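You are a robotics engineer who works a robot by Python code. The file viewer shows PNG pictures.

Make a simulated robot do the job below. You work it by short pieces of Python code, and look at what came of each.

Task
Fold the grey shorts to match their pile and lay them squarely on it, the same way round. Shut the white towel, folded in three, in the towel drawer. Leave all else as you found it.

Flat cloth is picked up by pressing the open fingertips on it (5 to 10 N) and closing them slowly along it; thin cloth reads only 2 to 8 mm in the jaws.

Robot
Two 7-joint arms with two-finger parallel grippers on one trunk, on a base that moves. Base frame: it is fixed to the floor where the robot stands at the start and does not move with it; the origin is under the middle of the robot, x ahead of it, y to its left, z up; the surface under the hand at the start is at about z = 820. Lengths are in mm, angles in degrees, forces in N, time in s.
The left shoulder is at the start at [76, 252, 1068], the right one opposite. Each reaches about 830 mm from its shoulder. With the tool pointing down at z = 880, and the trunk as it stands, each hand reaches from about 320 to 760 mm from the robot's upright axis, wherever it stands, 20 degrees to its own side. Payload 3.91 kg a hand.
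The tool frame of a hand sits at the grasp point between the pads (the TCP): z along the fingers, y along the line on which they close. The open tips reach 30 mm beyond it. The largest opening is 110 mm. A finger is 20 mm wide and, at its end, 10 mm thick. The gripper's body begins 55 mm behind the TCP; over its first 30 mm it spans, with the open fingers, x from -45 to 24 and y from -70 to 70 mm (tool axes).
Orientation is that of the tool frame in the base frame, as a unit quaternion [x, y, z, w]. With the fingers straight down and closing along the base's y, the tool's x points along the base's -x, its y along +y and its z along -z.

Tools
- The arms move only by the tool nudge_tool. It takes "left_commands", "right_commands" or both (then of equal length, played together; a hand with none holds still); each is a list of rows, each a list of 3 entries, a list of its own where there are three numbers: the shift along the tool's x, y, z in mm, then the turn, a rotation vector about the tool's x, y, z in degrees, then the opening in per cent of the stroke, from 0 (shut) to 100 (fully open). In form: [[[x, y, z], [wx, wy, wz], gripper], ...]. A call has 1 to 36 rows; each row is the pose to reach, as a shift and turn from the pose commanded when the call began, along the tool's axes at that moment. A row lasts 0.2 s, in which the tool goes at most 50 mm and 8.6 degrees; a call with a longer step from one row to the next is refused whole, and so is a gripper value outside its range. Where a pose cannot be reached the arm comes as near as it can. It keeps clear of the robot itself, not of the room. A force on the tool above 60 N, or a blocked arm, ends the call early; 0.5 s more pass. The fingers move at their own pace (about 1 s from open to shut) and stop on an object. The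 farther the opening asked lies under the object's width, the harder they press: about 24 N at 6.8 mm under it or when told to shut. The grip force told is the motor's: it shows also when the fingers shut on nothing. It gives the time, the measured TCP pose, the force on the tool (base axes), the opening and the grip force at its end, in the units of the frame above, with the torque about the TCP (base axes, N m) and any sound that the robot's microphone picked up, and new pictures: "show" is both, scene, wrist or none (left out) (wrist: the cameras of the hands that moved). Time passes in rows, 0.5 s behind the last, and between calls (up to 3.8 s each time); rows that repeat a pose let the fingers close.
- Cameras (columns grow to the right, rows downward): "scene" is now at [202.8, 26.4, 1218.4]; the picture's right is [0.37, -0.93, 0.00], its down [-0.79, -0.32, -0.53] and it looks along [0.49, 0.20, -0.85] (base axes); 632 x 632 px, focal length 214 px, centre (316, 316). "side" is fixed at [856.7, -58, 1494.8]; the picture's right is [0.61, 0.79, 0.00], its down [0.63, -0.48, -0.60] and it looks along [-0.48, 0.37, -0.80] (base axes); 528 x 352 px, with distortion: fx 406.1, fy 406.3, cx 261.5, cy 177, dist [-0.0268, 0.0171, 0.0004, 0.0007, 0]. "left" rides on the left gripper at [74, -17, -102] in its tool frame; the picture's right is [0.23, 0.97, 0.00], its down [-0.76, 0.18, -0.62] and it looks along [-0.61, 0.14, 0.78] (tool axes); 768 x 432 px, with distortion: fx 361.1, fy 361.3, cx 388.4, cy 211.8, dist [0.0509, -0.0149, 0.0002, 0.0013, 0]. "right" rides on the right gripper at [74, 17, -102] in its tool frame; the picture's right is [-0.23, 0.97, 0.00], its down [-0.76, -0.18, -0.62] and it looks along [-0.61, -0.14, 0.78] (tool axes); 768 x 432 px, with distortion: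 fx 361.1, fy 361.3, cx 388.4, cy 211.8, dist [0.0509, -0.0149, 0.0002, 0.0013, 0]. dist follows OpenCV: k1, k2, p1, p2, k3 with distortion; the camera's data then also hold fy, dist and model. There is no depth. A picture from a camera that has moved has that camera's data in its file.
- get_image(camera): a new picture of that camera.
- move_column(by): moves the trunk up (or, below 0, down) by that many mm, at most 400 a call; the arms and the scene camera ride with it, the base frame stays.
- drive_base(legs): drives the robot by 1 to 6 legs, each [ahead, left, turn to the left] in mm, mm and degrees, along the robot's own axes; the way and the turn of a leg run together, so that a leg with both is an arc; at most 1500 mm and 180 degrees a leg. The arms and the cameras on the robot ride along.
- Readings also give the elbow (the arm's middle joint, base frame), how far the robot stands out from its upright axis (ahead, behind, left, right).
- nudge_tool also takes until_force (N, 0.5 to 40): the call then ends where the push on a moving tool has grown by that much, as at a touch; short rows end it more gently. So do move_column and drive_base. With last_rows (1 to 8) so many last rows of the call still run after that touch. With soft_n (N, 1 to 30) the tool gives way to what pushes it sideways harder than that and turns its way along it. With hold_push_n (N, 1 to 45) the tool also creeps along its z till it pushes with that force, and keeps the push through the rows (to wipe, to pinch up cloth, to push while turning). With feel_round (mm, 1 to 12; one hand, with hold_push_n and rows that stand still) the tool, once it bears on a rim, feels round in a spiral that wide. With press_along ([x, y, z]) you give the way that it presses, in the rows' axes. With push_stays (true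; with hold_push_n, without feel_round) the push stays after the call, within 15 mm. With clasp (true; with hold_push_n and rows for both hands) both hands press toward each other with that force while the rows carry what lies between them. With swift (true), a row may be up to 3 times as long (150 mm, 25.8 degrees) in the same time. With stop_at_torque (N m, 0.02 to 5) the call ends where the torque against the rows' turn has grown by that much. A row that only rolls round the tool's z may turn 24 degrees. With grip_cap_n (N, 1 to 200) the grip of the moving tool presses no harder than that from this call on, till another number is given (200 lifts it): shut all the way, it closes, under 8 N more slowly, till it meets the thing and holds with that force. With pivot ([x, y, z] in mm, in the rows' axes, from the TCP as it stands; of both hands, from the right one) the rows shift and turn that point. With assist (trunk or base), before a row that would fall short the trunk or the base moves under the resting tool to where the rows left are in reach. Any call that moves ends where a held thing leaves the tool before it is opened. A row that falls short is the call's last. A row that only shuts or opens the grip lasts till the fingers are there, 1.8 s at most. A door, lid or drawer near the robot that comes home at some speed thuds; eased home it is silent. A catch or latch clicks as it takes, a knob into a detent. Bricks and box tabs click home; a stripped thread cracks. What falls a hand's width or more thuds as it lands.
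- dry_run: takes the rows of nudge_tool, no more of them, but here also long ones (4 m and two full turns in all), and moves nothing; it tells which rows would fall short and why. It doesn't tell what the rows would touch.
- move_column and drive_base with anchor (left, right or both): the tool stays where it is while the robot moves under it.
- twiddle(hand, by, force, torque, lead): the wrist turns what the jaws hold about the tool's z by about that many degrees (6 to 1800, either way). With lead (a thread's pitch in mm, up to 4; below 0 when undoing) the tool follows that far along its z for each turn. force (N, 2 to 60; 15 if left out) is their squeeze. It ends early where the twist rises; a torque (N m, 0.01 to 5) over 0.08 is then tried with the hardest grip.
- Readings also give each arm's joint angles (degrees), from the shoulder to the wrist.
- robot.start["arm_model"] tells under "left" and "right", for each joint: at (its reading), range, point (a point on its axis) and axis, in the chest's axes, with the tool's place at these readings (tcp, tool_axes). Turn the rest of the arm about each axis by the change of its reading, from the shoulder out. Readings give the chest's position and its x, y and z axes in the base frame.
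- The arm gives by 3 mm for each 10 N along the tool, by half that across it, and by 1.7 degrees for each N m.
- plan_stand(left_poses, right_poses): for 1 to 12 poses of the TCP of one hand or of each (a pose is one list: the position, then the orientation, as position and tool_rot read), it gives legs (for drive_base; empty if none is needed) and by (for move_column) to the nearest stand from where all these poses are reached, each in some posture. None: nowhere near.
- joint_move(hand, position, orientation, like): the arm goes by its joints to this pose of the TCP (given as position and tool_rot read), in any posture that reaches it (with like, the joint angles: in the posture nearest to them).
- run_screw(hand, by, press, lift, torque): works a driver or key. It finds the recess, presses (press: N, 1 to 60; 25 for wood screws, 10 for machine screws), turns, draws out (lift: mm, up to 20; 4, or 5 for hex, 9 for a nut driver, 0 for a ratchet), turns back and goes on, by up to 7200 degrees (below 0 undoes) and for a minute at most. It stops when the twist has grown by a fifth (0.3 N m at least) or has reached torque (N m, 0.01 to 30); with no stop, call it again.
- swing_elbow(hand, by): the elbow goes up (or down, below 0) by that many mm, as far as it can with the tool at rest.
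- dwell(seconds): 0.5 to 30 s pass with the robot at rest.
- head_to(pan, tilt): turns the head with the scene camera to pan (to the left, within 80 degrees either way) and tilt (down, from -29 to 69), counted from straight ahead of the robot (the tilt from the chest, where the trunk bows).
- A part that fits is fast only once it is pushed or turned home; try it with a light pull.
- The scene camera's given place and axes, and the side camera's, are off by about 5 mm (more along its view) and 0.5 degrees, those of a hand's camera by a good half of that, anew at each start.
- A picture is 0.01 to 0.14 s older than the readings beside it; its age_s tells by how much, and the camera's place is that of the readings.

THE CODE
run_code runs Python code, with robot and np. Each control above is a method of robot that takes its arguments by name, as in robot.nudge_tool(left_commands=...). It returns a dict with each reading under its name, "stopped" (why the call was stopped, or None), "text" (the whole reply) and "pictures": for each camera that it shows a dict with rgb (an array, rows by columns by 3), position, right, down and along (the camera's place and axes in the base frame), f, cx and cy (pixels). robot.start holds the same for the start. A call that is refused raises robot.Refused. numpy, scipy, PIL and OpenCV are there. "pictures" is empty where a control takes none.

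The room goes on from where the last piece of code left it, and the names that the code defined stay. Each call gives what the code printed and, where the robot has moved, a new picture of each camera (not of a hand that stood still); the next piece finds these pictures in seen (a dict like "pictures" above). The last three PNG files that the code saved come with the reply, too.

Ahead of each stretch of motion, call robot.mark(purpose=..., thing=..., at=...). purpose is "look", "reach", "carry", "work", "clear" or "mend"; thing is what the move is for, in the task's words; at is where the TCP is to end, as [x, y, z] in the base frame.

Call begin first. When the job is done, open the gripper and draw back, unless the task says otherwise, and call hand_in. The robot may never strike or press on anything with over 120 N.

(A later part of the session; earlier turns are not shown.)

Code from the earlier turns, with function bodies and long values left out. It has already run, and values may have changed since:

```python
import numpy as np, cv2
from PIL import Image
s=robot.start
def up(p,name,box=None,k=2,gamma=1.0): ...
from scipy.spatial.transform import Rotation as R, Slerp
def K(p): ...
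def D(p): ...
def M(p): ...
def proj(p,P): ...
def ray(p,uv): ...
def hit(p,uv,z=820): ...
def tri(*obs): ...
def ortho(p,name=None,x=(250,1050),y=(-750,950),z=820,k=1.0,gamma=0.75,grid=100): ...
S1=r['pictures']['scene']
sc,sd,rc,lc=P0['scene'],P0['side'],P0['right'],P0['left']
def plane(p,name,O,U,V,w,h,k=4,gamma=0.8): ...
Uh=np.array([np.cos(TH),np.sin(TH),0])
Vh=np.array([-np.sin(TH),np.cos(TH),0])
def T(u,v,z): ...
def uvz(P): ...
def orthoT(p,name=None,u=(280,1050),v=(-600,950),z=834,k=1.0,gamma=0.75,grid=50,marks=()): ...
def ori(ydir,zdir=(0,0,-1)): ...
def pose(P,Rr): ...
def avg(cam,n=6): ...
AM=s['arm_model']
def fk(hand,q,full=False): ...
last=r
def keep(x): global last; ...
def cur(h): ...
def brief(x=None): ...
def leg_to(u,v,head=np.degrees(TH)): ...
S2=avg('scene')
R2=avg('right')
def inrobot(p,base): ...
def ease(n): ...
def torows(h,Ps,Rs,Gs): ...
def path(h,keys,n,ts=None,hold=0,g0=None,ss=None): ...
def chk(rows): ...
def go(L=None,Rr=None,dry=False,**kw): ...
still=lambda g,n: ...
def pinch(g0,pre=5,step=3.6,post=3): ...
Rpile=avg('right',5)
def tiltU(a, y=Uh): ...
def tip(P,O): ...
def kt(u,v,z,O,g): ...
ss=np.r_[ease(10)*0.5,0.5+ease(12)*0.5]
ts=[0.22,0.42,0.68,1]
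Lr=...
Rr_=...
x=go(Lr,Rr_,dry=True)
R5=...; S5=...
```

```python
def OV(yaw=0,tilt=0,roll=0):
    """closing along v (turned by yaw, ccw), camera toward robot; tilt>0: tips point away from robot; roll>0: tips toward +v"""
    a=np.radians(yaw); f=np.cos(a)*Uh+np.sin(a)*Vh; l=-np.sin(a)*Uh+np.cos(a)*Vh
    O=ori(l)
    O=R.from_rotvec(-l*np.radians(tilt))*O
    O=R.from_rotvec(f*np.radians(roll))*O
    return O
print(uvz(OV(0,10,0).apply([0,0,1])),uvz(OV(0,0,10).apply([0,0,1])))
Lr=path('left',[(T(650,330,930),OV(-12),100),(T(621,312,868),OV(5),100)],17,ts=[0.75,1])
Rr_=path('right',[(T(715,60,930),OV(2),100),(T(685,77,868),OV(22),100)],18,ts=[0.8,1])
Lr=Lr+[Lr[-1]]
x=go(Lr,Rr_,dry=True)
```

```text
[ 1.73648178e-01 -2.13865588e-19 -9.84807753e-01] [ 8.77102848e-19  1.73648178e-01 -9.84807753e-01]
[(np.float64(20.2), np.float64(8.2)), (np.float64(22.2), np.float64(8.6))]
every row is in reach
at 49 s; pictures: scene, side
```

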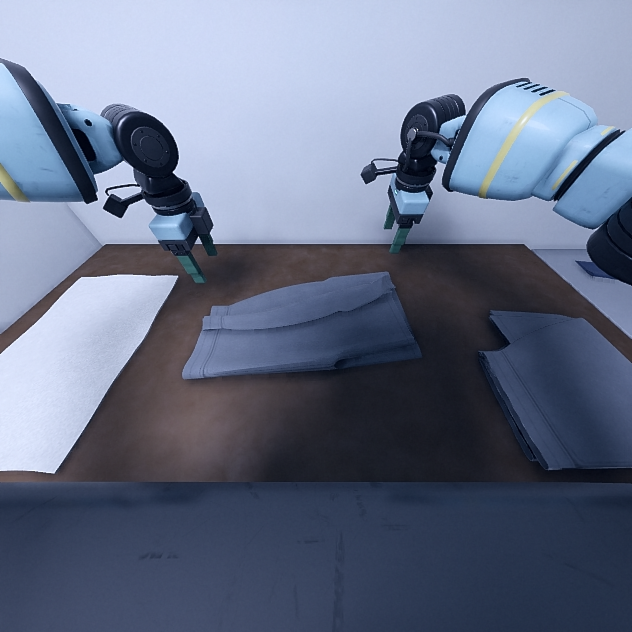

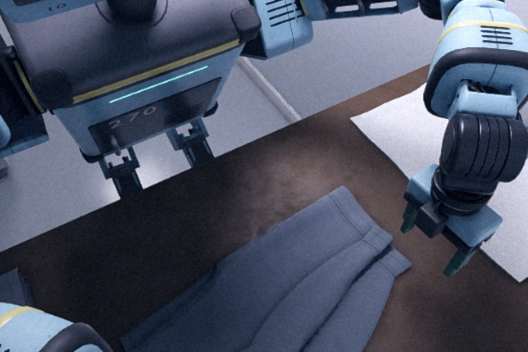

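```python
robot.mark(purpose='mend',thing='grey shorts',at=T(685,77,858).round().tolist())
Lr=path('left',[(T(640,325,925),OV(-10),100),(T(621,312,866),OV(5),100)],19,ts=[0.78,1])
Rr_=path('right',[(T(705,65,925),OV(2),100),(T(685,77,864),OV(22),100)],19,ts=[0.8,1])
print(chk(Lr),chk(Rr_))
go(Lr,Rr_)
go(still(100,6),still(100,6),hold_push_n=2)
```

```text
(np.float64(17.6), np.float64(7.2)) (np.float64(19.0), np.float64(8.1))
t 52.8 stopped None base [165.9, 148.8, -6.9] uv [147. 167.] chest [227.1, 142.8, 1078.7] out [580.0, 310.0, 490.0, 430.0]
  left uvz [621.4 312.  865.2] y [-0.09  1.    0.  ] z [-0.  0. -1.] F [0.1 0.  0.2] w 108.5 ff 0.1 q [-42.3, 145.1, 68.5, 111.4, 98.0, -74.1, 78.1] elb [ 508.  587. 1136.]
  right uvz [684.2  76.8 864.3] y [-0.38  0.93  0.  ] z [ 0.  0. -1.] F [-0.1 -0.   0.2] w 108.2 ff 0.1 q [126.1, 24.2, -98.1, 92.4, -86.4, 83.6, -134.6] elb [ 540. -194. 1087.]
  >> left joints allow a turn about the tool's z of: [250.0, -90.0]
  >> right joints allow a turn about the tool's z of: [310.0, -30.0]
t 54.3 stopped None base [165.9, 148.8, -6.9] uv [147. 167.] chest [227.1, 142.7, 1078.7] out [580.0, 310.0, 490.0, 430.0]
  left uvz [621.7 311.8 861.2] y [-0.09  1.    0.  ] z [-0.  0. -1.] F [-0.1  0.1  0.4] w 108.5 ff 0.0 q [-42.6, 145.2, 68.1, 111.4, 97.7, -73.7, 78.2] elb [ 508.  586. 1135.]
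  right uvz [683.9  76.4 860.3] y [-0.38  0.93  0.  ] z [ 0.  0. -1.] F [ 0.1 -0.1  0.2] w 108.2 ff 0.0 q [125.7, 24.3, -98.3, 92.4, -86.7, 83.2, -134.5] elb [ 540. -194. 1085.]
  >> left joints allow a turn about the tool's z of: [250.0, -90.0]
  >> right joints allow a turn about the tool's z of: [310.0, -30.0]
at 55 s; pictures: scene, right, left, side
```

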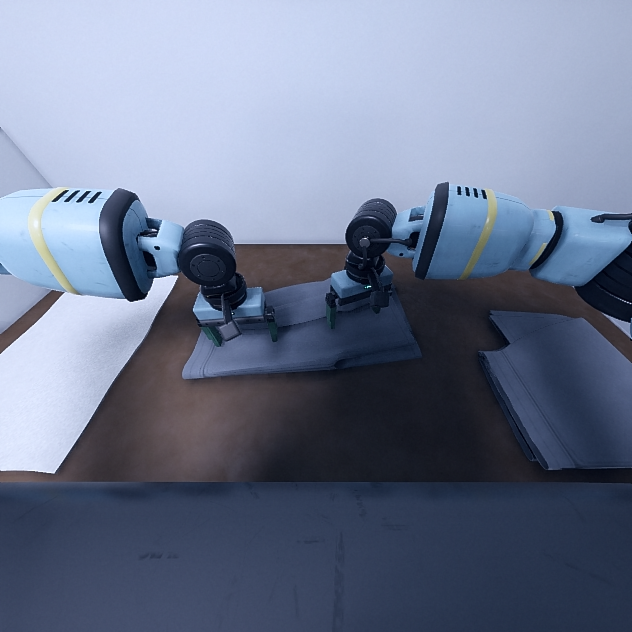

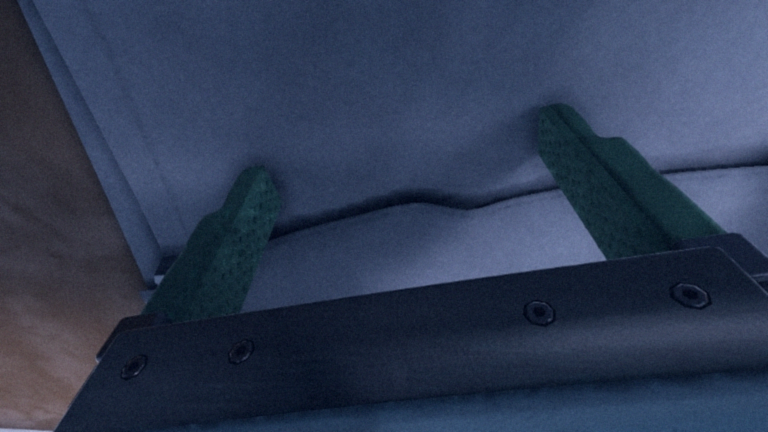

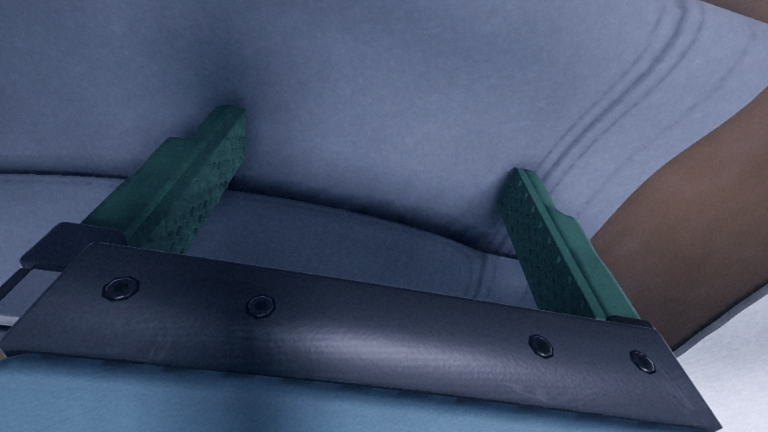

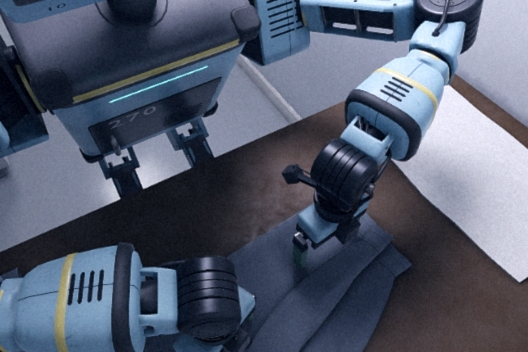

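```python
robot.mark(purpose='mend',thing='grey shorts',at=T(757,95,861).round().tolist())
Lr=path('left',[(T(640,316,863),OV(8),100),(T(690,329,863),OV(16),100)],9,ts=[0.28,1])
Rr_=path('right',[(T(705,82,860.7),OV(21),100),(T(757,95,861),OV(19),100)],9,ts=[0.28,1])
go(Lr,Rr_)
```

```text
t 57.3 stopped None base [165.9, 148.8, -6.9] uv [147. 167.] chest [227.1, 142.4, 1078.0] out [660.0, 310.0, 490.0, 370.0]
  left uvz [690.2 329.7 863. ] y [-0.27  0.96  0.  ] z [ 0.  0. -1.] F [-0.2  0.1  0.1] w 108.5 ff 0.1 q [-47.2, 146.7, 72.5, 96.2, 97.9, -77.7, 76.6] elb [ 517.  578. 1114.]
  right uvz [757.8  95.2 860.8] y [-0.33  0.94  0.  ] z [-0.01 -0.   -1.  ] F [-0.4 -0.1  0.1] w 108.2 ff 0.0 q [124.1, 13.8, -97.0, 68.5, -85.4, 85.0, -144.9] elb [ 556. -135. 1077.]
  >> left joints allow a turn about the tool's z of: [250.0, -90.0]
  >> right joints allow a turn about the tool's z of: [320.0, -20.0]
at 57 s; pictures: scene, right, left, side
```

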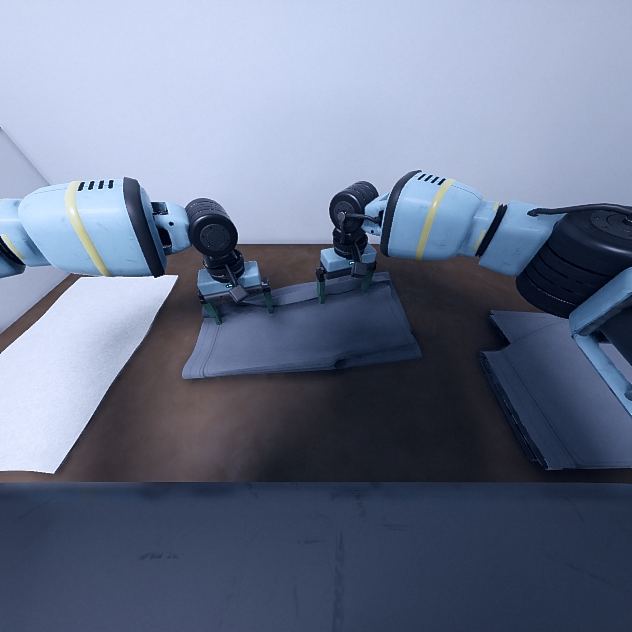

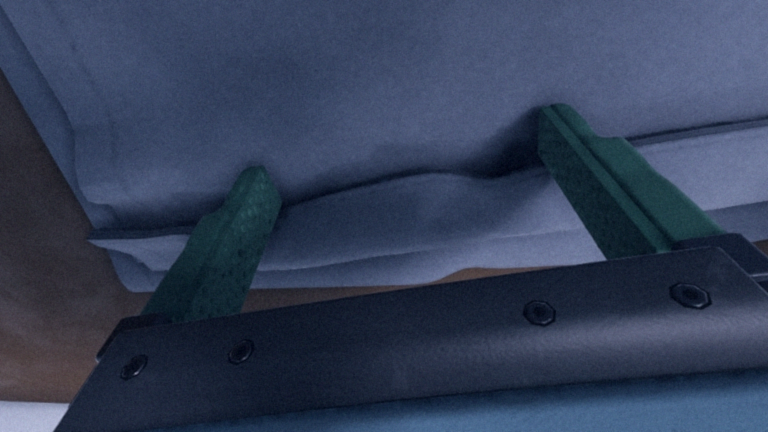

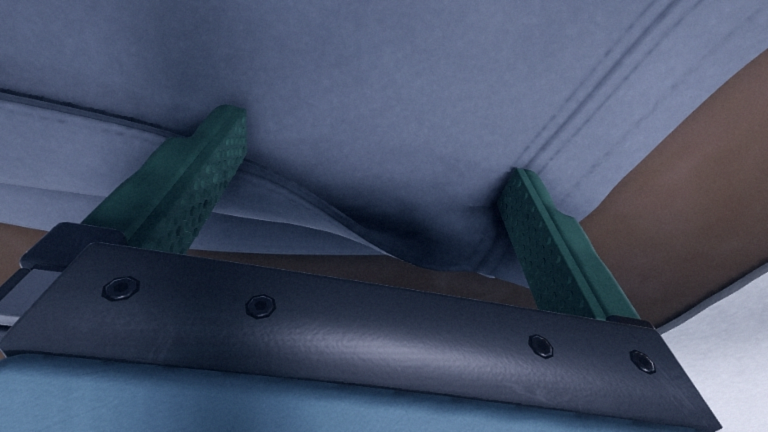

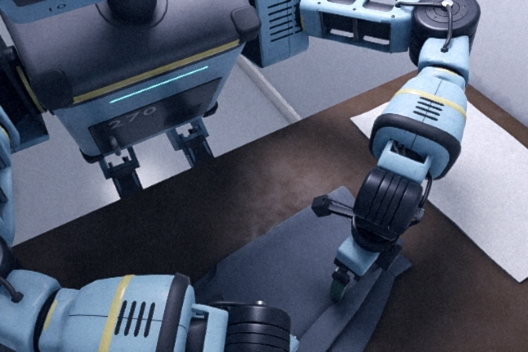

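```python
robot.mark(purpose='mend',thing='grey shorts',at=T(845,118,915).round().tolist())
Lr=path('left',[kt(740,342,833.5,OV(22,2),100),kt(785,353,836,OV(25,6),100),kt(790,354,885,OV(22,8),100)],13,ts=[0.36,0.7,1])
Rr_=path('right',[kt(808,107,832.5,OV(17,6),100),kt(856,118,836,OV(15,15),100),kt(860,119,885,OV(13,17),100)],13,ts=[0.36,0.7,1])
x=go(Lr,Rr_,dry=True)
if 'every row' in x['text']:
    go(Lr,Rr_)
    S5=avg('scene',4)
    orthoT(S5,'b.png',u=(450,950),v=(-150,500),z=840,k=2)
```

```text
[(np.float64(16.6), np.float64(1.9)), (np.float64(16.8), np.float64(2.8))]
left hand would fall short: row 5, 6, 7, 8, 9, 10, 11, 12, 13 (row 5: joint 2 at its end (1 is at the shoulder); short by 15.0 mm and 2.0 degrees; another posture of the arm reaches the last pose; with assist the robot looks for a place from which the rows are in reach)
at 57 s; pictures: scene, side
```

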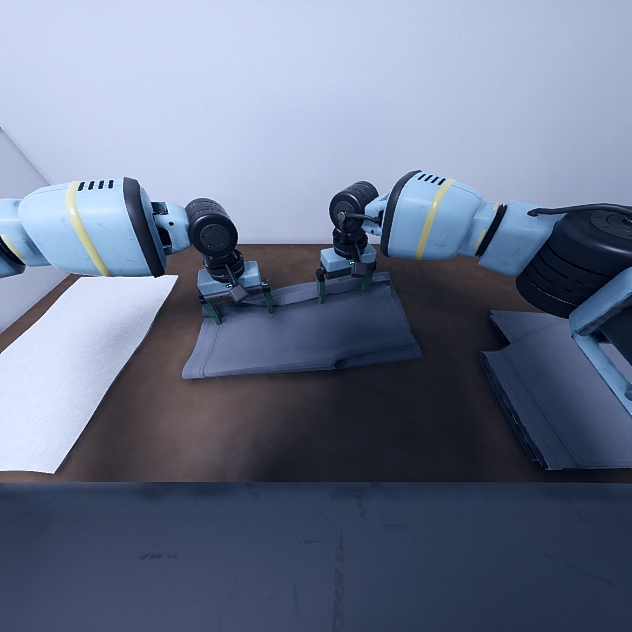

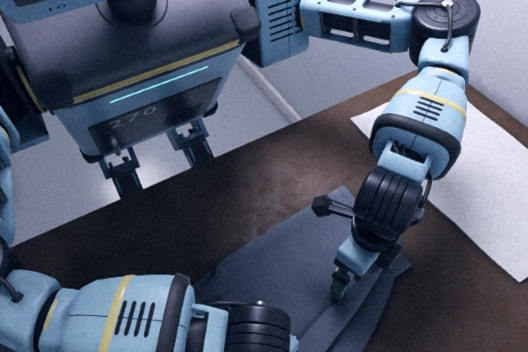

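```python
Lr=path('left',[kt(738,346,835,OV(13,10),100),kt(785,362,839,OV(10,21),100),kt(788,368,885,OV(10,22),100)],13,ts=[0.36,0.7,1])
x=go(Lr,Rr_,dry=True)
if 'every row' in x['text']:
    go(Lr,Rr_)
    S5=avg('scene',4)
    orthoT(S5,'b.png',u=(450,950),v=(-150,500),z=840,k=2)
```

```text
[(np.float64(16.6), np.float64(3.4)), (np.float64(16.8), np.float64(2.8))]
every row is in reach
t 60.5 stopped None base [165.9, 148.9, -6.9] uv [147. 167.] chest [227.1, 142.4, 1078.0] out [730.0, 310.0, 500.0, 330.0]
  left uvz [776.6 366.3 913.4] y [-0.18  0.98 -0.  ] z [ 0.37  0.07 -0.93] F [-0.1 -0.1  0.2] w 108.5 ff 0.0 q [-43.6, 145.0, 73.0, 92.7, 80.7, -72.7, 70.4] elb [ 509.  586. 1132.]
  right uvz [850.8 116.7 914. ] y [-0.22  0.98 -0.  ] z [ 0.29  0.06 -0.96] F [0.9 0.  0.6] w 108.2 ff 0.0 q [127.1, 6.3, -95.2, 51.8, -92.5, 75.1, -146.4] elb [ 559.  -92. 1095.]
  >> left joints allow a turn about the tool's z of: [240.0, -100.0]
  >> right joints allow a turn about the tool's z of: [320.0, -20.0]
at 60 s; pictures: scene, right, left, side, b.png
```

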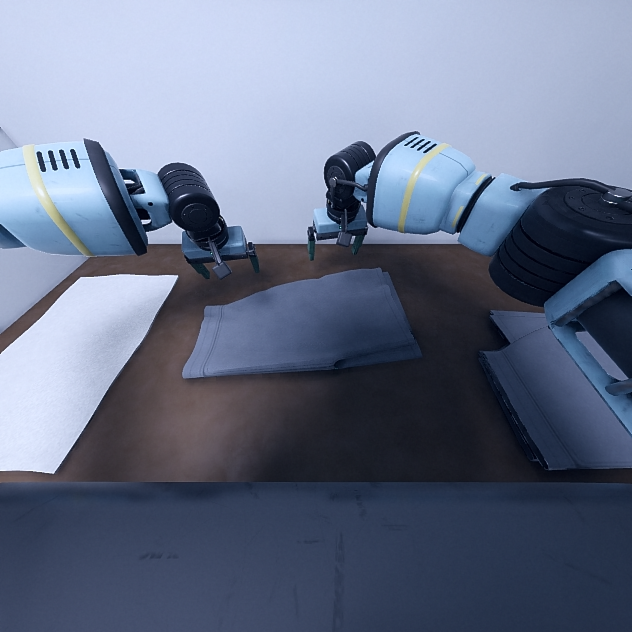

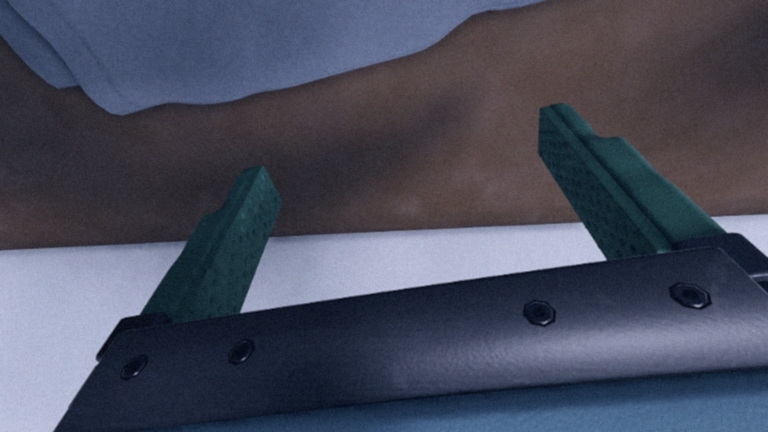

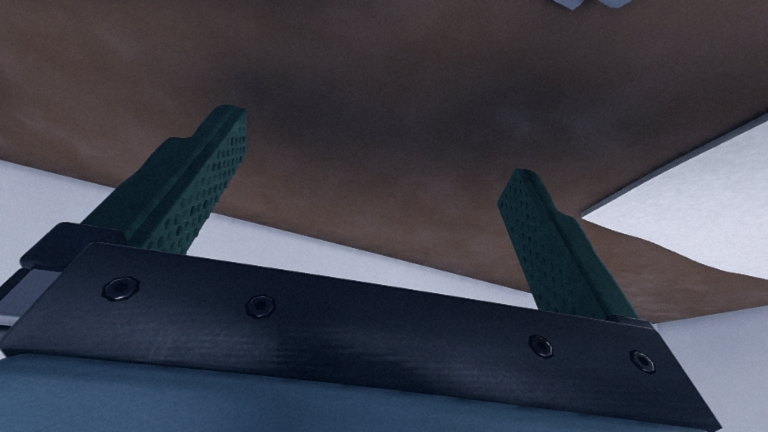

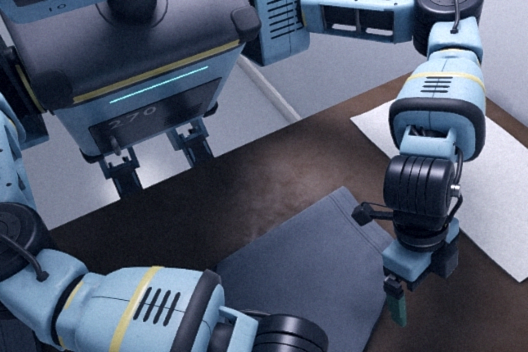

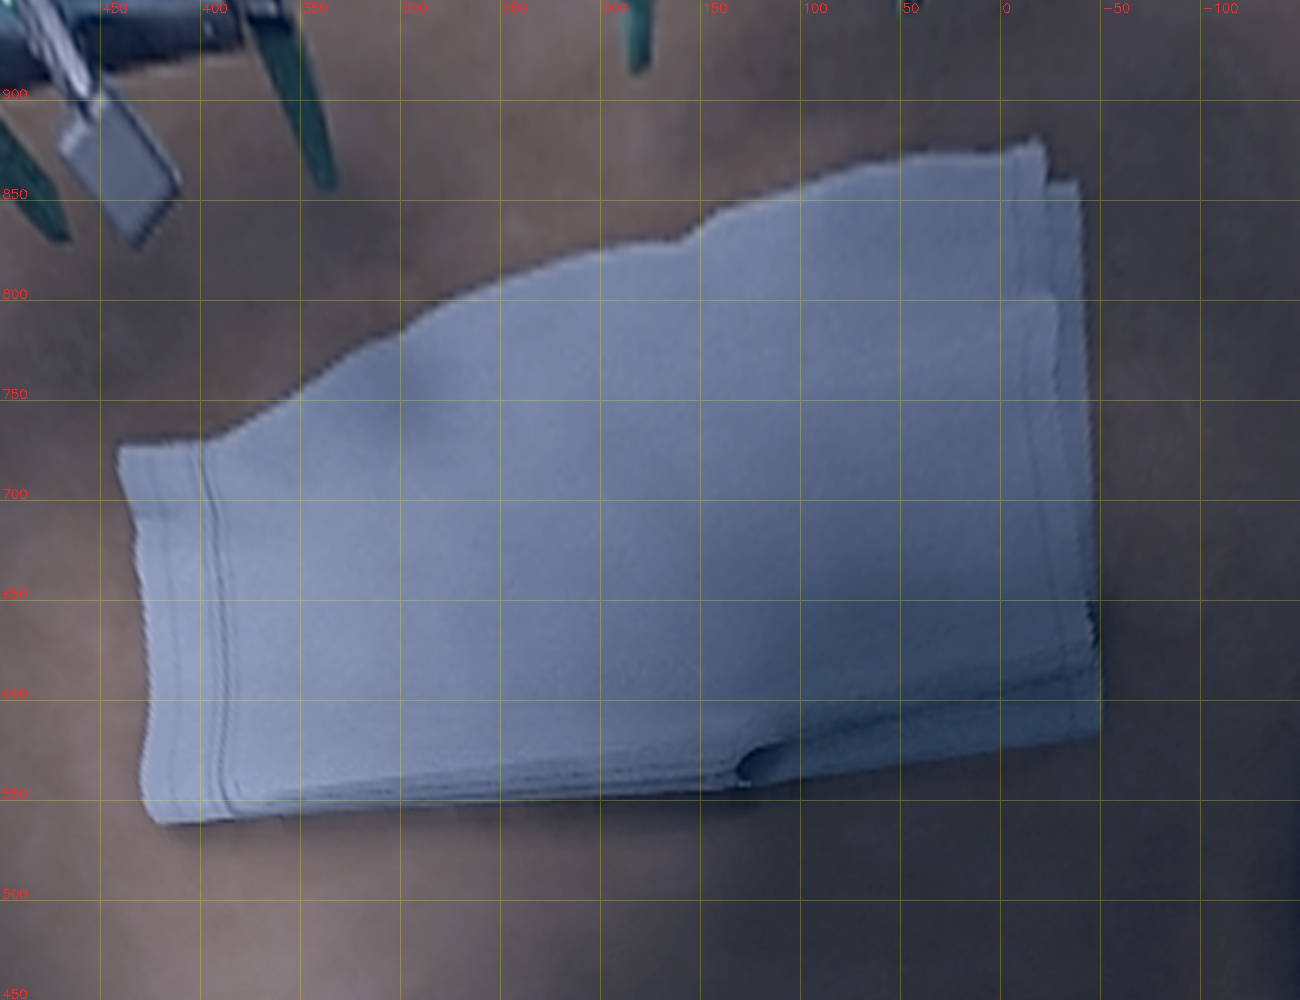

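```python
ims=[orthoT(p,None,u=(350,750),v=(-480,-120),z=z,k=2,gamma=0.55) for p,z in ((S1,858),(S2,858))]
Image.fromarray(np.hstack(ims)).save('a.png')
ims=[orthoT(p,None,u=(350,750),v=(-480,-120),z=z,k=2,gamma=0.55) for p,z in ((S5,858),(Rpile,845))]
Image.fromarray(np.hstack(ims)).save('b.png')
ims=[orthoT(p,None,u=(350,750),v=(-480,-120),z=z,k=2,gamma=0.55) for p,z in ((R2,845),(rc,845))]
Image.fromarray(np.hstack(ims)).save('c.png')
```

```text
at 60 s; pictures: a.png, b.png, c.png
```

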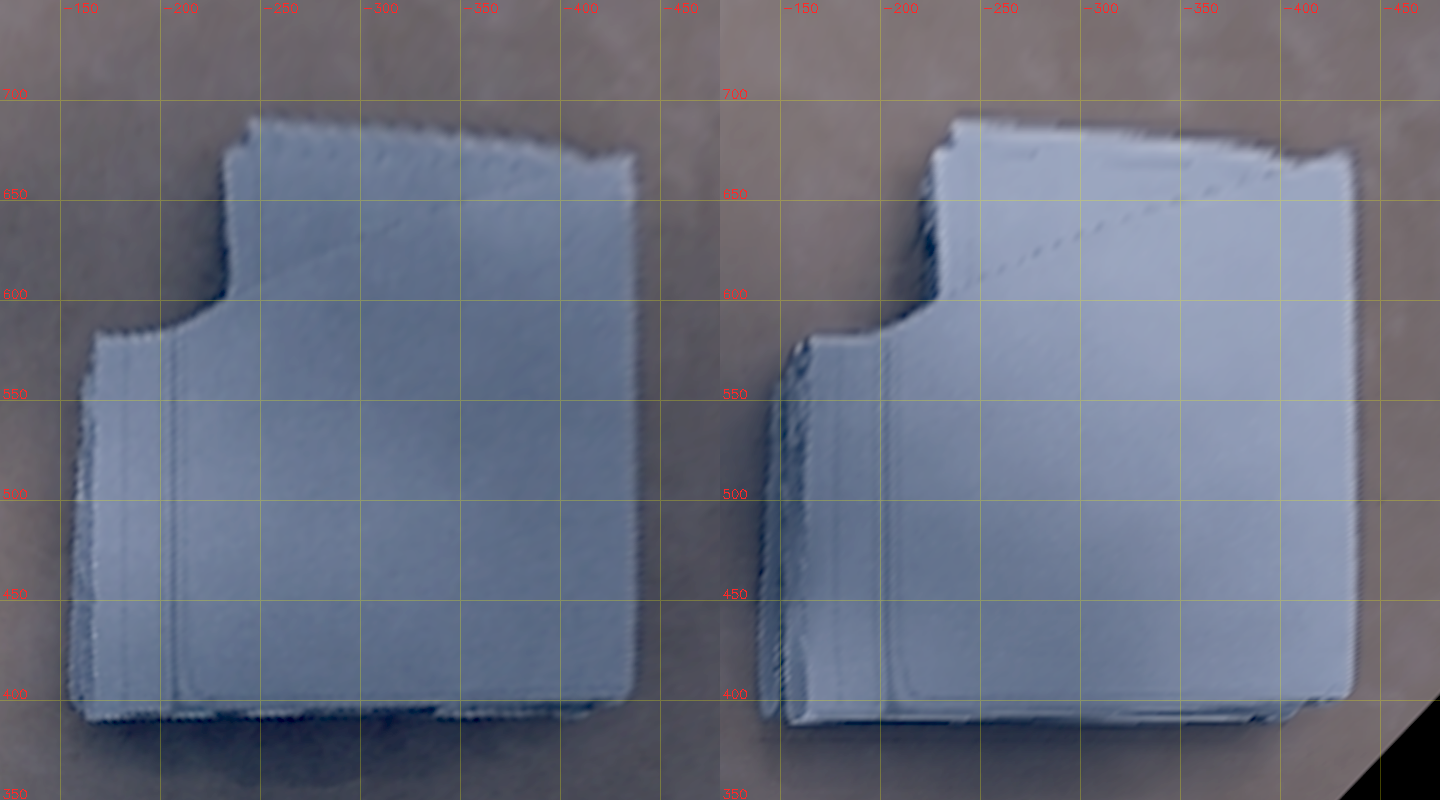

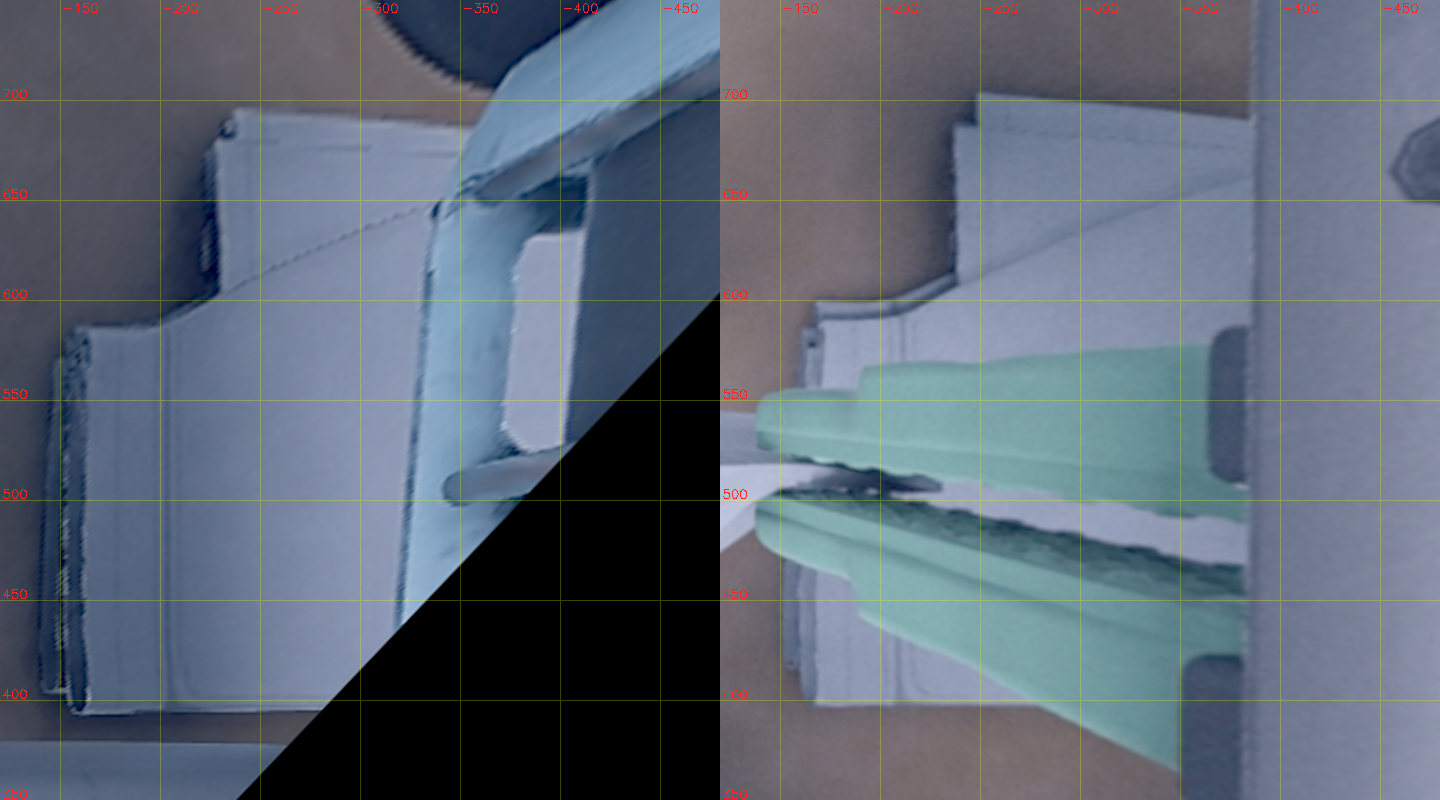

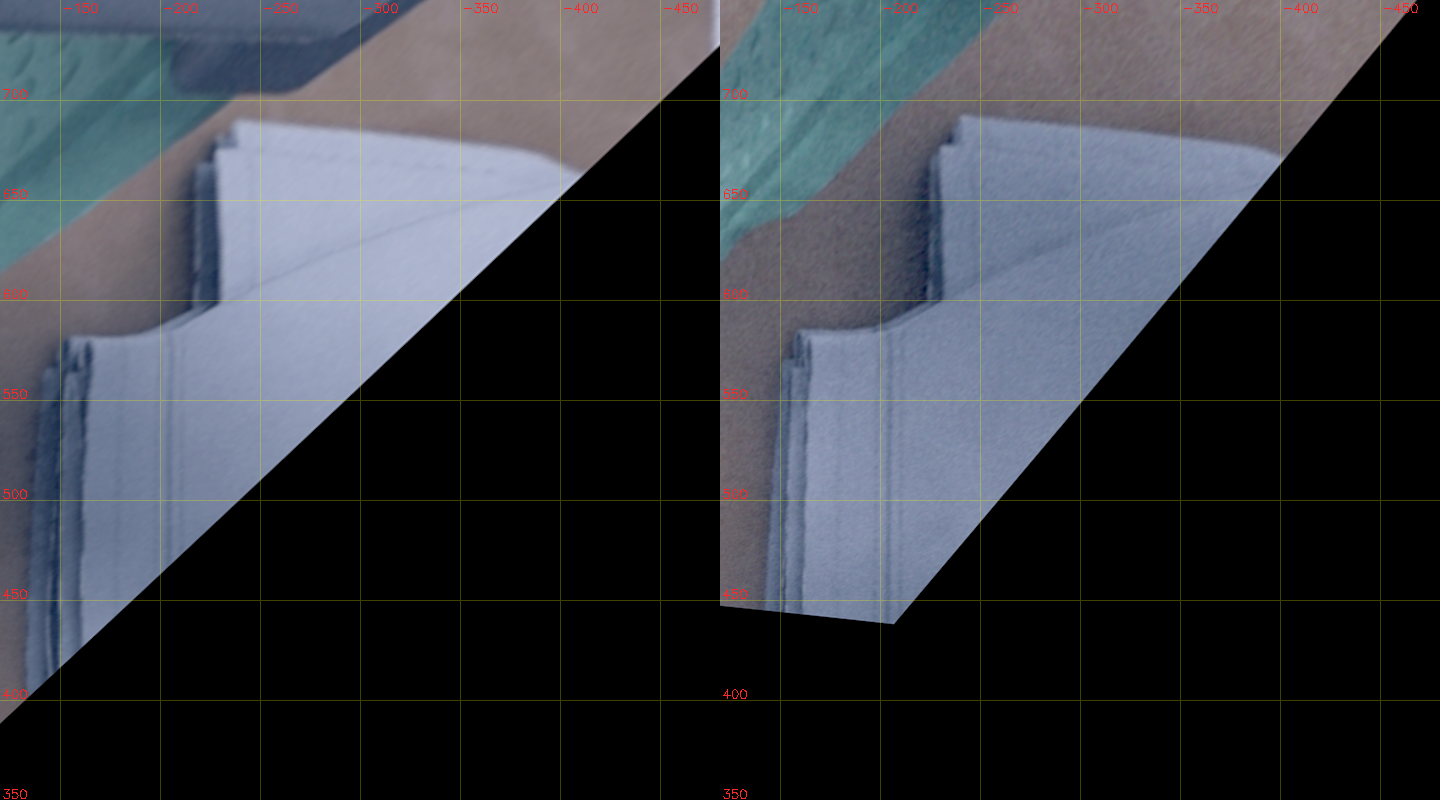

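```python
from scipy.optimize import least_squares
CH_P=np.array([58.5,0,1078.3]); CH_A=np.array(s['chest axes']).T
def chest(base):
    u,v,h=base; Rb=R.from_euler('z',h,degrees=True).as_matrix()
    return T(u,v,0)+Rb@CH_P, Rb@CH_A
def fkw(h,q,base):
    cp,ca=chest(base); P,O,p,a=fk(h,q,True); return cp+ca@P,ca@O,cp+p@ca.T
def ik(h,P,O,base,q0,w=0.05):
    rg=np.array(AM[h]['range']); q0=np.clip(q0,rg[:,0]+1.01,rg[:,1]-1.01); Om=O.as_matrix()
    def f(q):
        p,o,_=fkw(h,q,base); return np.r_[p-P,np.degrees(R.from_matrix(Om.T@o).as_rotvec())*3,w*(q-q0)]
    r_=least_squares(f,q0,bounds=(rg[:,0]+1,rg[:,1]-1)); return r_.x,np.linalg.norm(r_.fun[:6])
B=(147,167,-6.9)
qc=np.array(last['left_joint angles'])
for seed in ([136,35,-107,100,80,-72,100],[136,35,-107,100,-100,72,-80]):
    q,e=ik('left',T(600,200,990),OV(3),B,np.array(seed,float)); print(q.round(0),e)
    for t in np.linspace(0,1,9):
        p,o,pp_=fkw('left',qc+(q-qc)*t,B); print('  ',uvz(p).round(0),uvz(o[:,2]).round(2),uvz(pp_[3]).round(0))
```

```text
[141.  19. -93. 102. 109. -89.  85.] 0.040479956809718755
   [774. 364. 913.] [ 0.37  0.07 -0.93] [ 506.  585. 1131.]
   [757. 569. 995.] [ 0.37  0.3  -0.88] [ 417.  660. 1193.]
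   [ 678.  712. 1013.] [ 0.3   0.3  -0.91] [ 319.  717. 1184.]
   [617. 752. 956.] [ 0.26  0.09 -0.96] [ 259.  747. 1116.]
   [621. 685. 888.] [ 0.25 -0.23 -0.94] [ 267.  748. 1028.]
   [661. 544. 874.] [ 0.16 -0.5  -0.85] [338. 717. 972.]
   [675. 382. 917.] [-0.01 -0.57 -0.82] [436. 661. 981.]
   [642. 256. 967.] [-0.11 -0.39 -0.92] [ 512.  586. 1058.]
   [600. 200. 990.] [ 0. -0. -1.] [ 529.  500. 1174.]
[141.  19. -93. 102. -71.  89. -95.] 0.040485392675006004
   [774. 364. 913.] [ 0.37  0.07 -0.93] [ 506.  585. 1131.]
   [ 835.  552. 1051.] [ 0.79  0.21 -0.58] [ 417.  660. 1193.]
   [ 801.  697. 1141.] [ 0.95  0.23 -0.23] [ 319.  717. 1184.]
   [ 757.  747. 1140.] [1.   0.06 0.  ] [ 259.  747. 1116.]
   [ 752.  674. 1097.] [ 0.94 -0.29  0.16] [ 267.  748. 1028.]
   [ 749.  497. 1078.] [ 0.63 -0.75  0.22] [338. 717. 972.]
   [ 689.  301. 1069.] [ 0.06 -1.   -0.02] [436. 661. 981.]
   [ 607.  191. 1024.] [-0.29 -0.73 -0.62] [ 512.  586. 1058.]
   [600. 200. 990.] [ 0. -0. -1.] [ 529.  500. 1174.]
at 60 s; pictures: none, as the robot has not moved
```

```python
for px in [(205,15),(300,118),(212,12)]:
    print([uvz(hit(sd,px,z)).round(0).tolist() for z in (0,80)])
print(uvz(hit(S2,(133,217),836)),uvz(hit(S2,(0,20),1200)))
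def ikfix(h,P,O,base,q0,fix):
    rg=np.array(AM[h]['range']); Om=O.as_matrix()
    def f(q):
        p,o,_=fkw(h,q,base); return np.r_[(p-P)*0.1,np.degrees(R.from_matrix(Om.T@o).as_rotvec())*1,[5*(q[i]-v) for i,v in fix.items()],0.02*(q-q0)]
    return least_squares(f,q0,bounds=(rg[:,0]+1,rg[:,1]-1)).x
qm=ikfix('left',T(480,560,1000),OV(3),B,np.array([45,90,0,120,110,-90,70.]),{0:45,1:90})
qf,e=ik('left',T(595,190,960),OV(3),B,np.array([136,35,-107,100,100,-80,100.]))
print(qm.round(0),qf.round(0),e)
for a,b in ((qc,qm),(qm,qf)):
    for t in np.linspace(0,1,7):
        p,o,pp_=fkw('left',a+(b-a)*t,B); print('  ',uvz(p).round(0),uvz(o[:,2]).round(2),uvz(pp_[3]).round(0))
```

```text
[[-1474.0, 988.0, 0.0], [-1349.0, 937.0, 80.0]]
[[-345.0, 989.0, 0.0], [-281.0, 938.0, 80.0]]
[[-1482.0, 1044.0, 0.0], [-1357.0, 990.0, 80.0]]
[1003.44928397  882.85232732  836.        ] [-235.6551412  -178.22442252 1200.        ]
[  45.   90.   12.  133.  108. -108.   49.] [141.  18. -97. 103. 107. -85.  87.] 0.020824419257198964
   [774. 364. 913.] [ 0.37  0.07 -0.93] [ 506.  585. 1131.]
   [743. 461. 972.] [ 0.34  0.22 -0.91] [ 455.  631. 1182.]
   [ 689.  537. 1012.] [ 0.28  0.3  -0.91] [ 394.  671. 1206.]
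   [ 624.  586. 1029.] [ 0.19  0.29 -0.94] [ 332.  704. 1203.]
   [ 562.  604. 1025.] [ 0.12  0.21 -0.97] [ 283.  729. 1176.]
   [ 512.  594. 1011.] [ 0.05  0.1  -0.99] [ 254.  745. 1131.]
   [474. 565. 997.] [ 0. -0. -1.] [ 252.  751. 1081.]
   [474. 565. 997.] [ 0. -0. -1.] [ 252.  751. 1081.]
   [508. 527. 969.] [-0.   -0.26 -0.96] [ 286.  743. 1019.]
   [547. 460. 958.] [-0.05 -0.43 -0.9 ] [347. 717. 983.]
   [574. 374. 962.] [-0.13 -0.49 -0.87] [420. 675. 984.]
   [583. 289. 970.] [-0.18 -0.41 -0.89] [ 485.  621. 1022.]
   [583. 222. 968.] [-0.15 -0.24 -0.96] [ 526.  558. 1088.]
   [595. 190. 960.] [ 0. -0. -1.] [ 533.  492. 1169.]
at 60 s; pictures: none, as the robot has not moved
```

```python
robot.mark(purpose='reach',thing='grey shorts',at=T(600,152,858).round().tolist())
p,o,_=fkw('left',qm,B)
keep(robot.joint_move(hand='left',position=p.round(1).tolist(),orientation=R.from_matrix(o).as_quat().tolist(),like=qm.round(1).tolist())); brief()
keep(robot.joint_move(hand='left',position=T(597,165,945).round(1).tolist(),orientation=OV(3).as_quat().tolist(),like=qf.round(1).tolist())); brief()
```

```text
t 64.4 stopped None base [165.9, 148.8, -6.9] uv [147. 167.] chest [227.1, 142.3, 1077.5] out [730.0, 310.0, 650.0, 330.0]
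  left uvz [474.2 564.6 997.5] y [-0.06  1.   -0.  ] z [ 0. -0. -1.] F [0.  0.  0.3] w 108.5 ff 0.0 q [40.3, 89.7, 17.9, 133.0, 108.3, -108.8, 49.5] elb [ 254.  753. 1078.]
  right uvz [850.7 116.5 914.1] y [-0.22  0.98 -0.  ] z [ 0.29  0.06 -0.96] F [ 0.7 -0.2  0.4] w 108.2 ff 0.1 q [127.2, 6.4, -95.2, 51.8, -92.5, 75.2, -146.4] elb [ 558.  -91. 1094.]
t 68.6 stopped None base [165.9, 148.9, -6.9] uv [147. 167.] chest [226.9, 142.4, 1077.9] out [730.0, 310.0, 350.0, 330.0]
  left uvz [597.2 165.4 944.8] y [-0.05  1.    0.  ] z [-0.  0. -1.] F [-0.5 -0.3  0. ] w 108.5 ff 0.2 q [137.0, 13.7, -95.4, 100.7, 104.1, -85.8, 89.0] elb [ 546.  469. 1151.]
  right uvz [850.8 116.8 913.9] y [-0.22  0.98 -0.  ] z [ 0.29  0.06 -0.96] F [ 0.8 -0.1  0.7] w 108.2 ff 0.1 q [127.1, 6.3, -95.2, 51.8, -92.5, 75.1, -146.4] elb [ 559.  -91. 1095.]
at 69 s; pictures: scene, left, side
```

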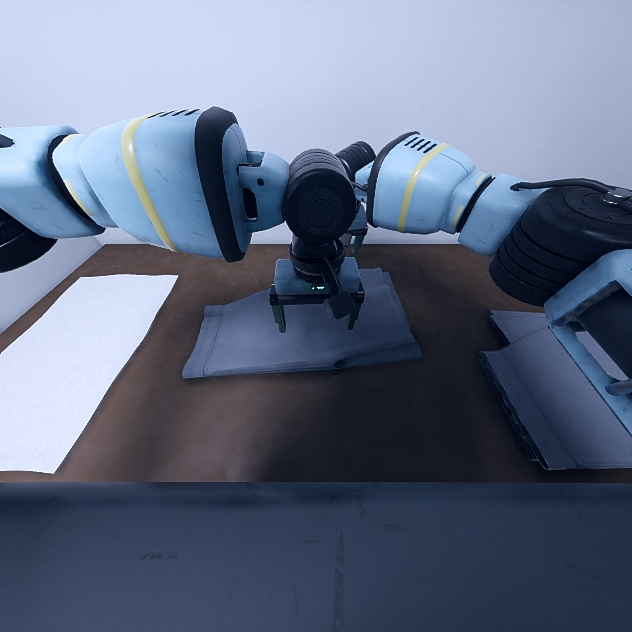

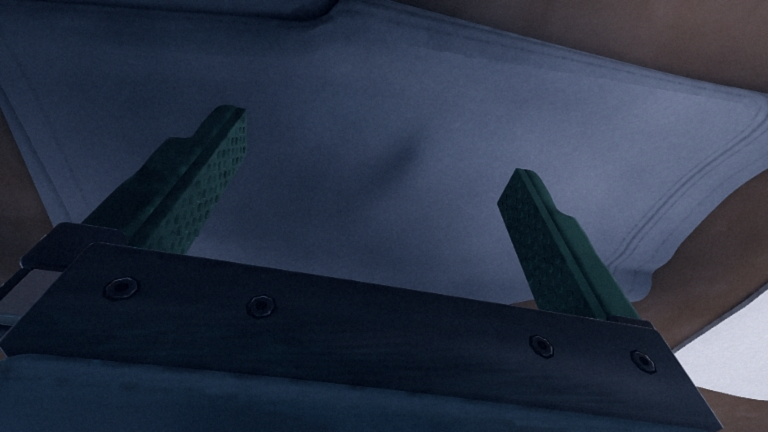

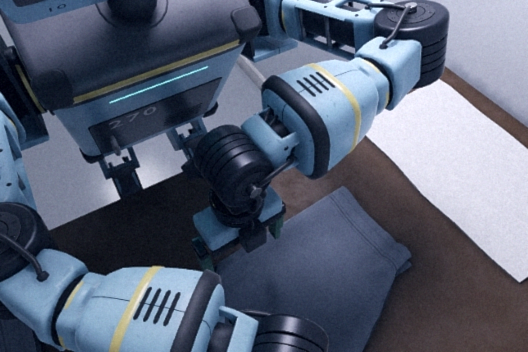

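```python
def ikfast(h,P,O,base,q0,it=40):
    rg=np.array(AM[h]['range']); cp,ca=chest(base); Pc=ca.T@(P-cp); Oc=ca.T@O.as_matrix(); q=np.array(q0,float)
    for _ in range(it):
        p,o,pt,ax=fk(h,q,True)
        e=np.r_[Pc-p,R.from_matrix(Oc@o.T).as_rotvec()*200]
        if np.linalg.norm(e)<0.5: break
        J=np.vstack([np.cross(ax,p-pt).T,ax.T*200])
        m=np.minimum(q-rg[:,0],rg[:,1]-q); W=np.clip(m/15,0.05,1)
        dq=np.degrees(W*(J.T@np.linalg.solve((J*W)@J.T+np.eye(6)*100,e)))
        q=np.clip(q+dq*min(1,15/max(abs(dq).max(),1e-6)),rg[:,0]+2,rg[:,1]-2)
    return q,np.linalg.norm(e)
qL=np.array(last['left_joint angles']);qR=np.array(last['right_joint angles'])
lay=[(-165,1095,0),(-250,1010,8),(-340,920,20),(-410,858,30)]
res=[]
for hd in (0,12,24):
  for ub in (40,90):
    for vb in (-250,-310,-370,-430):
        b=(ub,vb,hd-6.7); out=[]
        for h,u,q in (('left',437,qL),('right',627,qR)):
            es=[];qs=[]
            for v,z,ro in lay:
                P,O=tip(T(u,v,z),OV(0,0,ro)); q,e=ikfast(h,P,O,b,q); es.append(int(e)); qs.append(q)
            qs=np.array(qs); out.append((es,qs[:,1].min().round(),qs[:,3].min().round(),abs(qs[:,5]).max().round(),abs(qs[:,6]).max().round()))
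        print(hd,ub,vb,[[float(x) if not isinstance(x,list) else x for x in o] for o in out])
```

```text
0 40 -250 [[[0, 0, 0, 120], -21.0, 53.0, 113.0, 91.0], [[20, 75, 143, 227], -21.0, 4.0, 112.0, 170.0]]
0 40 -310 [[[0, 0, 0, 15], -21.0, 69.0, 113.0, 93.0], [[65, 64, 109, 186], -21.0, 4.0, 108.0, 170.0]]
0 40 -370 [[[0, 0, 0, 0], -13.0, 84.0, 108.0, 95.0], [[122, 104, 86, 146], -21.0, 4.0, 104.0, 170.0]]
0 40 -430 [[[0, 0, 0, 0], -2.0, 97.0, 112.0, 97.0], [[182, 136, 0, 0], -21.0, 4.0, 99.0, 130.0]]
0 90 -250 [[[0, 0, 0, 108], -21.0, 63.0, 113.0, 99.0], [[0, 0, 0, 0], -14.0, 40.0, 108.0, 133.0]]
0 90 -310 [[[0, 0, 0, 13], -21.0, 78.0, 113.0, 101.0], [[65, 118, 133, 187], -21.0, 4.0, 113.0, 170.0]]
0 90 -370 [[[0, 0, 0, 0], -14.0, 93.0, 107.0, 103.0], [[104, 136, 120, 158], -21.0, 4.0, 111.0, 170.0]]
0 90 -430 [[[0, 0, 0, 0], -4.0, 105.0, 112.0, 105.0], [[175, 177, 126, 132], -21.0, 4.0, 107.0, 170.0]]
12 40 -250 [[[0, 0, 68, 233], -21.0, 49.0, 113.0, 82.0], [[0, 0, 0, 0], 2.0, 47.0, 109.0, 137.0]]
12 40 -310 [[[0, 0, 0, 139], -21.0, 59.0, 113.0, 83.0], [[0, 127, 206, 280], -21.0, 4.0, 113.0, 170.0]]
12 40 -370 [[[0, 0, 0, 44], -21.0, 71.0, 113.0, 84.0], [[33, 72, 168, 242], -21.0, 4.0, 110.0, 170.0]]
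12 40 -430 [[[0, 0, 0, 0], -17.0, 84.0, 108.0, 85.0], [[124, 0, 0, 0], -18.0, 19.0, 101.0, 122.0]]
12 90 -250 [[[0, 0, 53, 211], -21.0, 59.0, 113.0, 92.0], [[0, 0, 0, 0], 8.0, 64.0, 108.0, 131.0]]
12 90 -310 [[[0, 0, 0, 122], -21.0, 70.0, 113.0, 92.0], [[0, 0, 0, 0], -5.0, 48.0, 108.0, 122.0]]
12 90 -370 [[[0, 0, 0, 34], -21.0, 82.0, 113.0, 95.0], [[40, 0, 0, 0], -21.0, 14.0, 110.0, 126.0]]
12 90 -430 [[[0, 0, 0, 0], -17.0, 94.0, 108.0, 94.0], [[67, 96, 152, 207], -21.0, 4.0, 111.0, 170.0]]
24 40 -250 [[[0, 0, 177, 323], -21.0, 51.0, 113.0, 80.0], [[0, 0, 0, 0], 24.0, 69.0, 109.0, 137.0]]
24 40 -310 [[[0, 0, 90, 241], -21.0, 57.0, 113.0, 78.0], [[0, 0, 0, 0], 13.0, 56.0, 109.0, 128.0]]
24 40 -370 [[[0, 0, 2, 157], -21.0, 64.0, 113.0, 76.0], [[0, 0, 0, 0], -2.0, 34.0, 110.0, 119.0]]
24 40 -430 [[[0, 0, 0, 69], -21.0, 73.0, 113.0, 76.0], [[22, 125, 230, 301], -21.0, 4.0, 112.0, 170.0]]
24 90 -250 [[[0, 0, 149, 295], -21.0, 61.0, 113.0, 88.0], [[0, 0, 0, 0], 27.0, 81.0, 108.0, 133.0]]
24 90 -310 [[[0, 0, 66, 215], -21.0, 67.0, 113.0, 87.0], [[0, 0, 0, 0], 16.0, 70.0, 108.0, 121.0]]
24 90 -370 [[[0, 0, 0, 132], -21.0, 75.0, 113.0, 86.0], [[0, 0, 0, 0], 4.0, 54.0, 109.0, 111.0]]
24 90 -430 [[[0, 0, 0, 48], -21.0, 84.0, 113.0, 86.0], [[0, 0, 0, 0], -15.0, 21.0, 110.0, 117.0]]
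at 69 s; pictures: none, as the robot has not moved
```

```python
lay=[(-410,858,25),(-370,890,21),(-310,955,13),(-228,1045,3)]
for hd in (0,8):
  for ub in (70,100,125):
    for vb in (-290,-320,-350,-380):
        b=(ub,vb,hd-6.7); out=[]
        for h,u,q in (('left',437,qL),('right',627,qR)):
            es=[];qs=[]
            q,e=ikfast(h,T(u,-330,950),OV(0),b,q)
            for v,z,ro in lay:
                P,O=tip(T(u,v,z),OV(0,0,ro)); q,e=ikfast(h,P,O,b,q); es.append(int(e)); qs.append(q)
            qs=np.array(qs); out.append((es,qs[:,1].min().round(),qs[:,3].min().round(),abs(qs[:,5]).max().round(),abs(qs[:,6]).max().round()))
        print(hd,ub,vb,[[float(x) if not isinstance(x,list) else x for x in o] for o in out])
```

```text
0 70 -290 [[[16, 0, 0, 0], -21.0, 74.0, 113.0, 104.0], [[0, 0, 0, 0], -5.0, 52.0, 101.0, 129.0]]
0 70 -320 [[[0, 0, 0, 0], -19.0, 82.0, 99.0, 98.0], [[0, 0, 0, 0], -12.0, 43.0, 102.0, 126.0]]
0 70 -350 [[[0, 0, 0, 0], -14.0, 89.0, 99.0, 100.0], [[0, 0, 0, 0], -20.0, 30.0, 103.0, 127.0]]
0 70 -380 [[[0, 0, 0, 0], -9.0, 96.0, 101.0, 100.0], [[0, 0, 0, 58], -21.0, 13.0, 103.0, 133.0]]
0 100 -290 [[[18, 0, 0, 0], -21.0, 79.0, 113.0, 110.0], [[0, 0, 0, 0], -2.0, 63.0, 100.0, 124.0]]
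0 100 -320 [[[0, 0, 0, 0], -20.0, 86.0, 97.0, 103.0], [[0, 0, 0, 0], -7.0, 56.0, 100.0, 121.0]]
0 100 -350 [[[0, 0, 0, 0], -15.0, 94.0, 99.0, 105.0], [[0, 0, 0, 0], -14.0, 47.0, 101.0, 118.0]]
0 100 -380 [[[0, 0, 0, 0], -10.0, 100.0, 100.0, 106.0], [[0, 0, 0, 12], -21.0, 34.0, 101.0, 121.0]]
0 125 -290 [[[23, 0, 0, 0], -21.0, 82.0, 113.0, 115.0], [[0, 0, 0, 0], 1.0, 70.0, 99.0, 121.0]]
0 125 -320 [[[0, 0, 0, 0], -20.0, 90.0, 96.0, 107.0], [[0, 0, 0, 0], -5.0, 64.0, 99.0, 117.0]]
0 125 -350 [[[0, 0, 0, 0], -16.0, 97.0, 98.0, 109.0], [[0, 0, 0, 0], -11.0, 56.0, 100.0, 114.0]]
0 125 -380 [[[0, 0, 0, 0], -11.0, 104.0, 100.0, 110.0], [[0, 0, 0, 0], -18.0, 46.0, 101.0, 113.0]]
8 70 -290 [[[97, 10, 0, 0], -21.0, 67.0, 113.0, 96.0], [[0, 0, 0, 0], 9.0, 67.0, 100.0, 125.0]]
8 70 -320 [[[48, 0, 0, 0], -21.0, 74.0, 113.0, 97.0], [[0, 0, 0, 0], 3.0, 60.0, 101.0, 122.0]]
8 70 -350 [[[4, 0, 0, 0], -21.0, 81.0, 108.0, 95.0], [[0, 0, 0, 0], -3.0, 53.0, 101.0, 118.0]]
8 70 -380 [[[0, 0, 0, 0], -18.0, 88.0, 99.0, 93.0], [[0, 0, 0, 0], -10.0, 42.0, 102.0, 117.0]]
8 100 -290 [[[92, 10, 0, 0], -21.0, 73.0, 113.0, 102.0], [[0, 0, 0, 0], 11.0, 75.0, 99.0, 121.0]]
8 100 -320 [[[46, 0, 0, 0], -21.0, 79.0, 113.0, 103.0], [[0, 0, 0, 0], 6.0, 69.0, 100.0, 117.0]]
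8 100 -350 [[[4, 0, 0, 0], -21.0, 86.0, 108.0, 101.0], [[0, 0, 0, 0], -0.0, 62.0, 100.0, 114.0]]
8 100 -380 [[[0, 0, 0, 0], -18.0, 93.0, 99.0, 98.0], [[0, 0, 0, 0], -6.0, 54.0, 100.0, 110.0]]
8 125 -290 [[[91, 13, 0, 0], -21.0, 77.0, 113.0, 107.0], [[0, 0, 0, 0], 12.0, 81.0, 99.0, 118.0]]
8 125 -320 [[[47, 0, 0, 0], -21.0, 84.0, 113.0, 108.0], [[0, 0, 0, 0], 7.0, 76.0, 99.0, 113.0]]
8 125 -350 [[[7, 0, 0, 0], -21.0, 90.0, 110.0, 106.0], [[0, 0, 0, 0], 2.0, 69.0, 99.0, 109.0]]
8 125 -380 [[[0, 0, 0, 0], -19.0, 97.0, 98.0, 103.0], [[0, 0, 0, 0], -4.0, 62.0, 100.0, 106.0]]
at 69 s; pictures: none, as the robot has not moved
```

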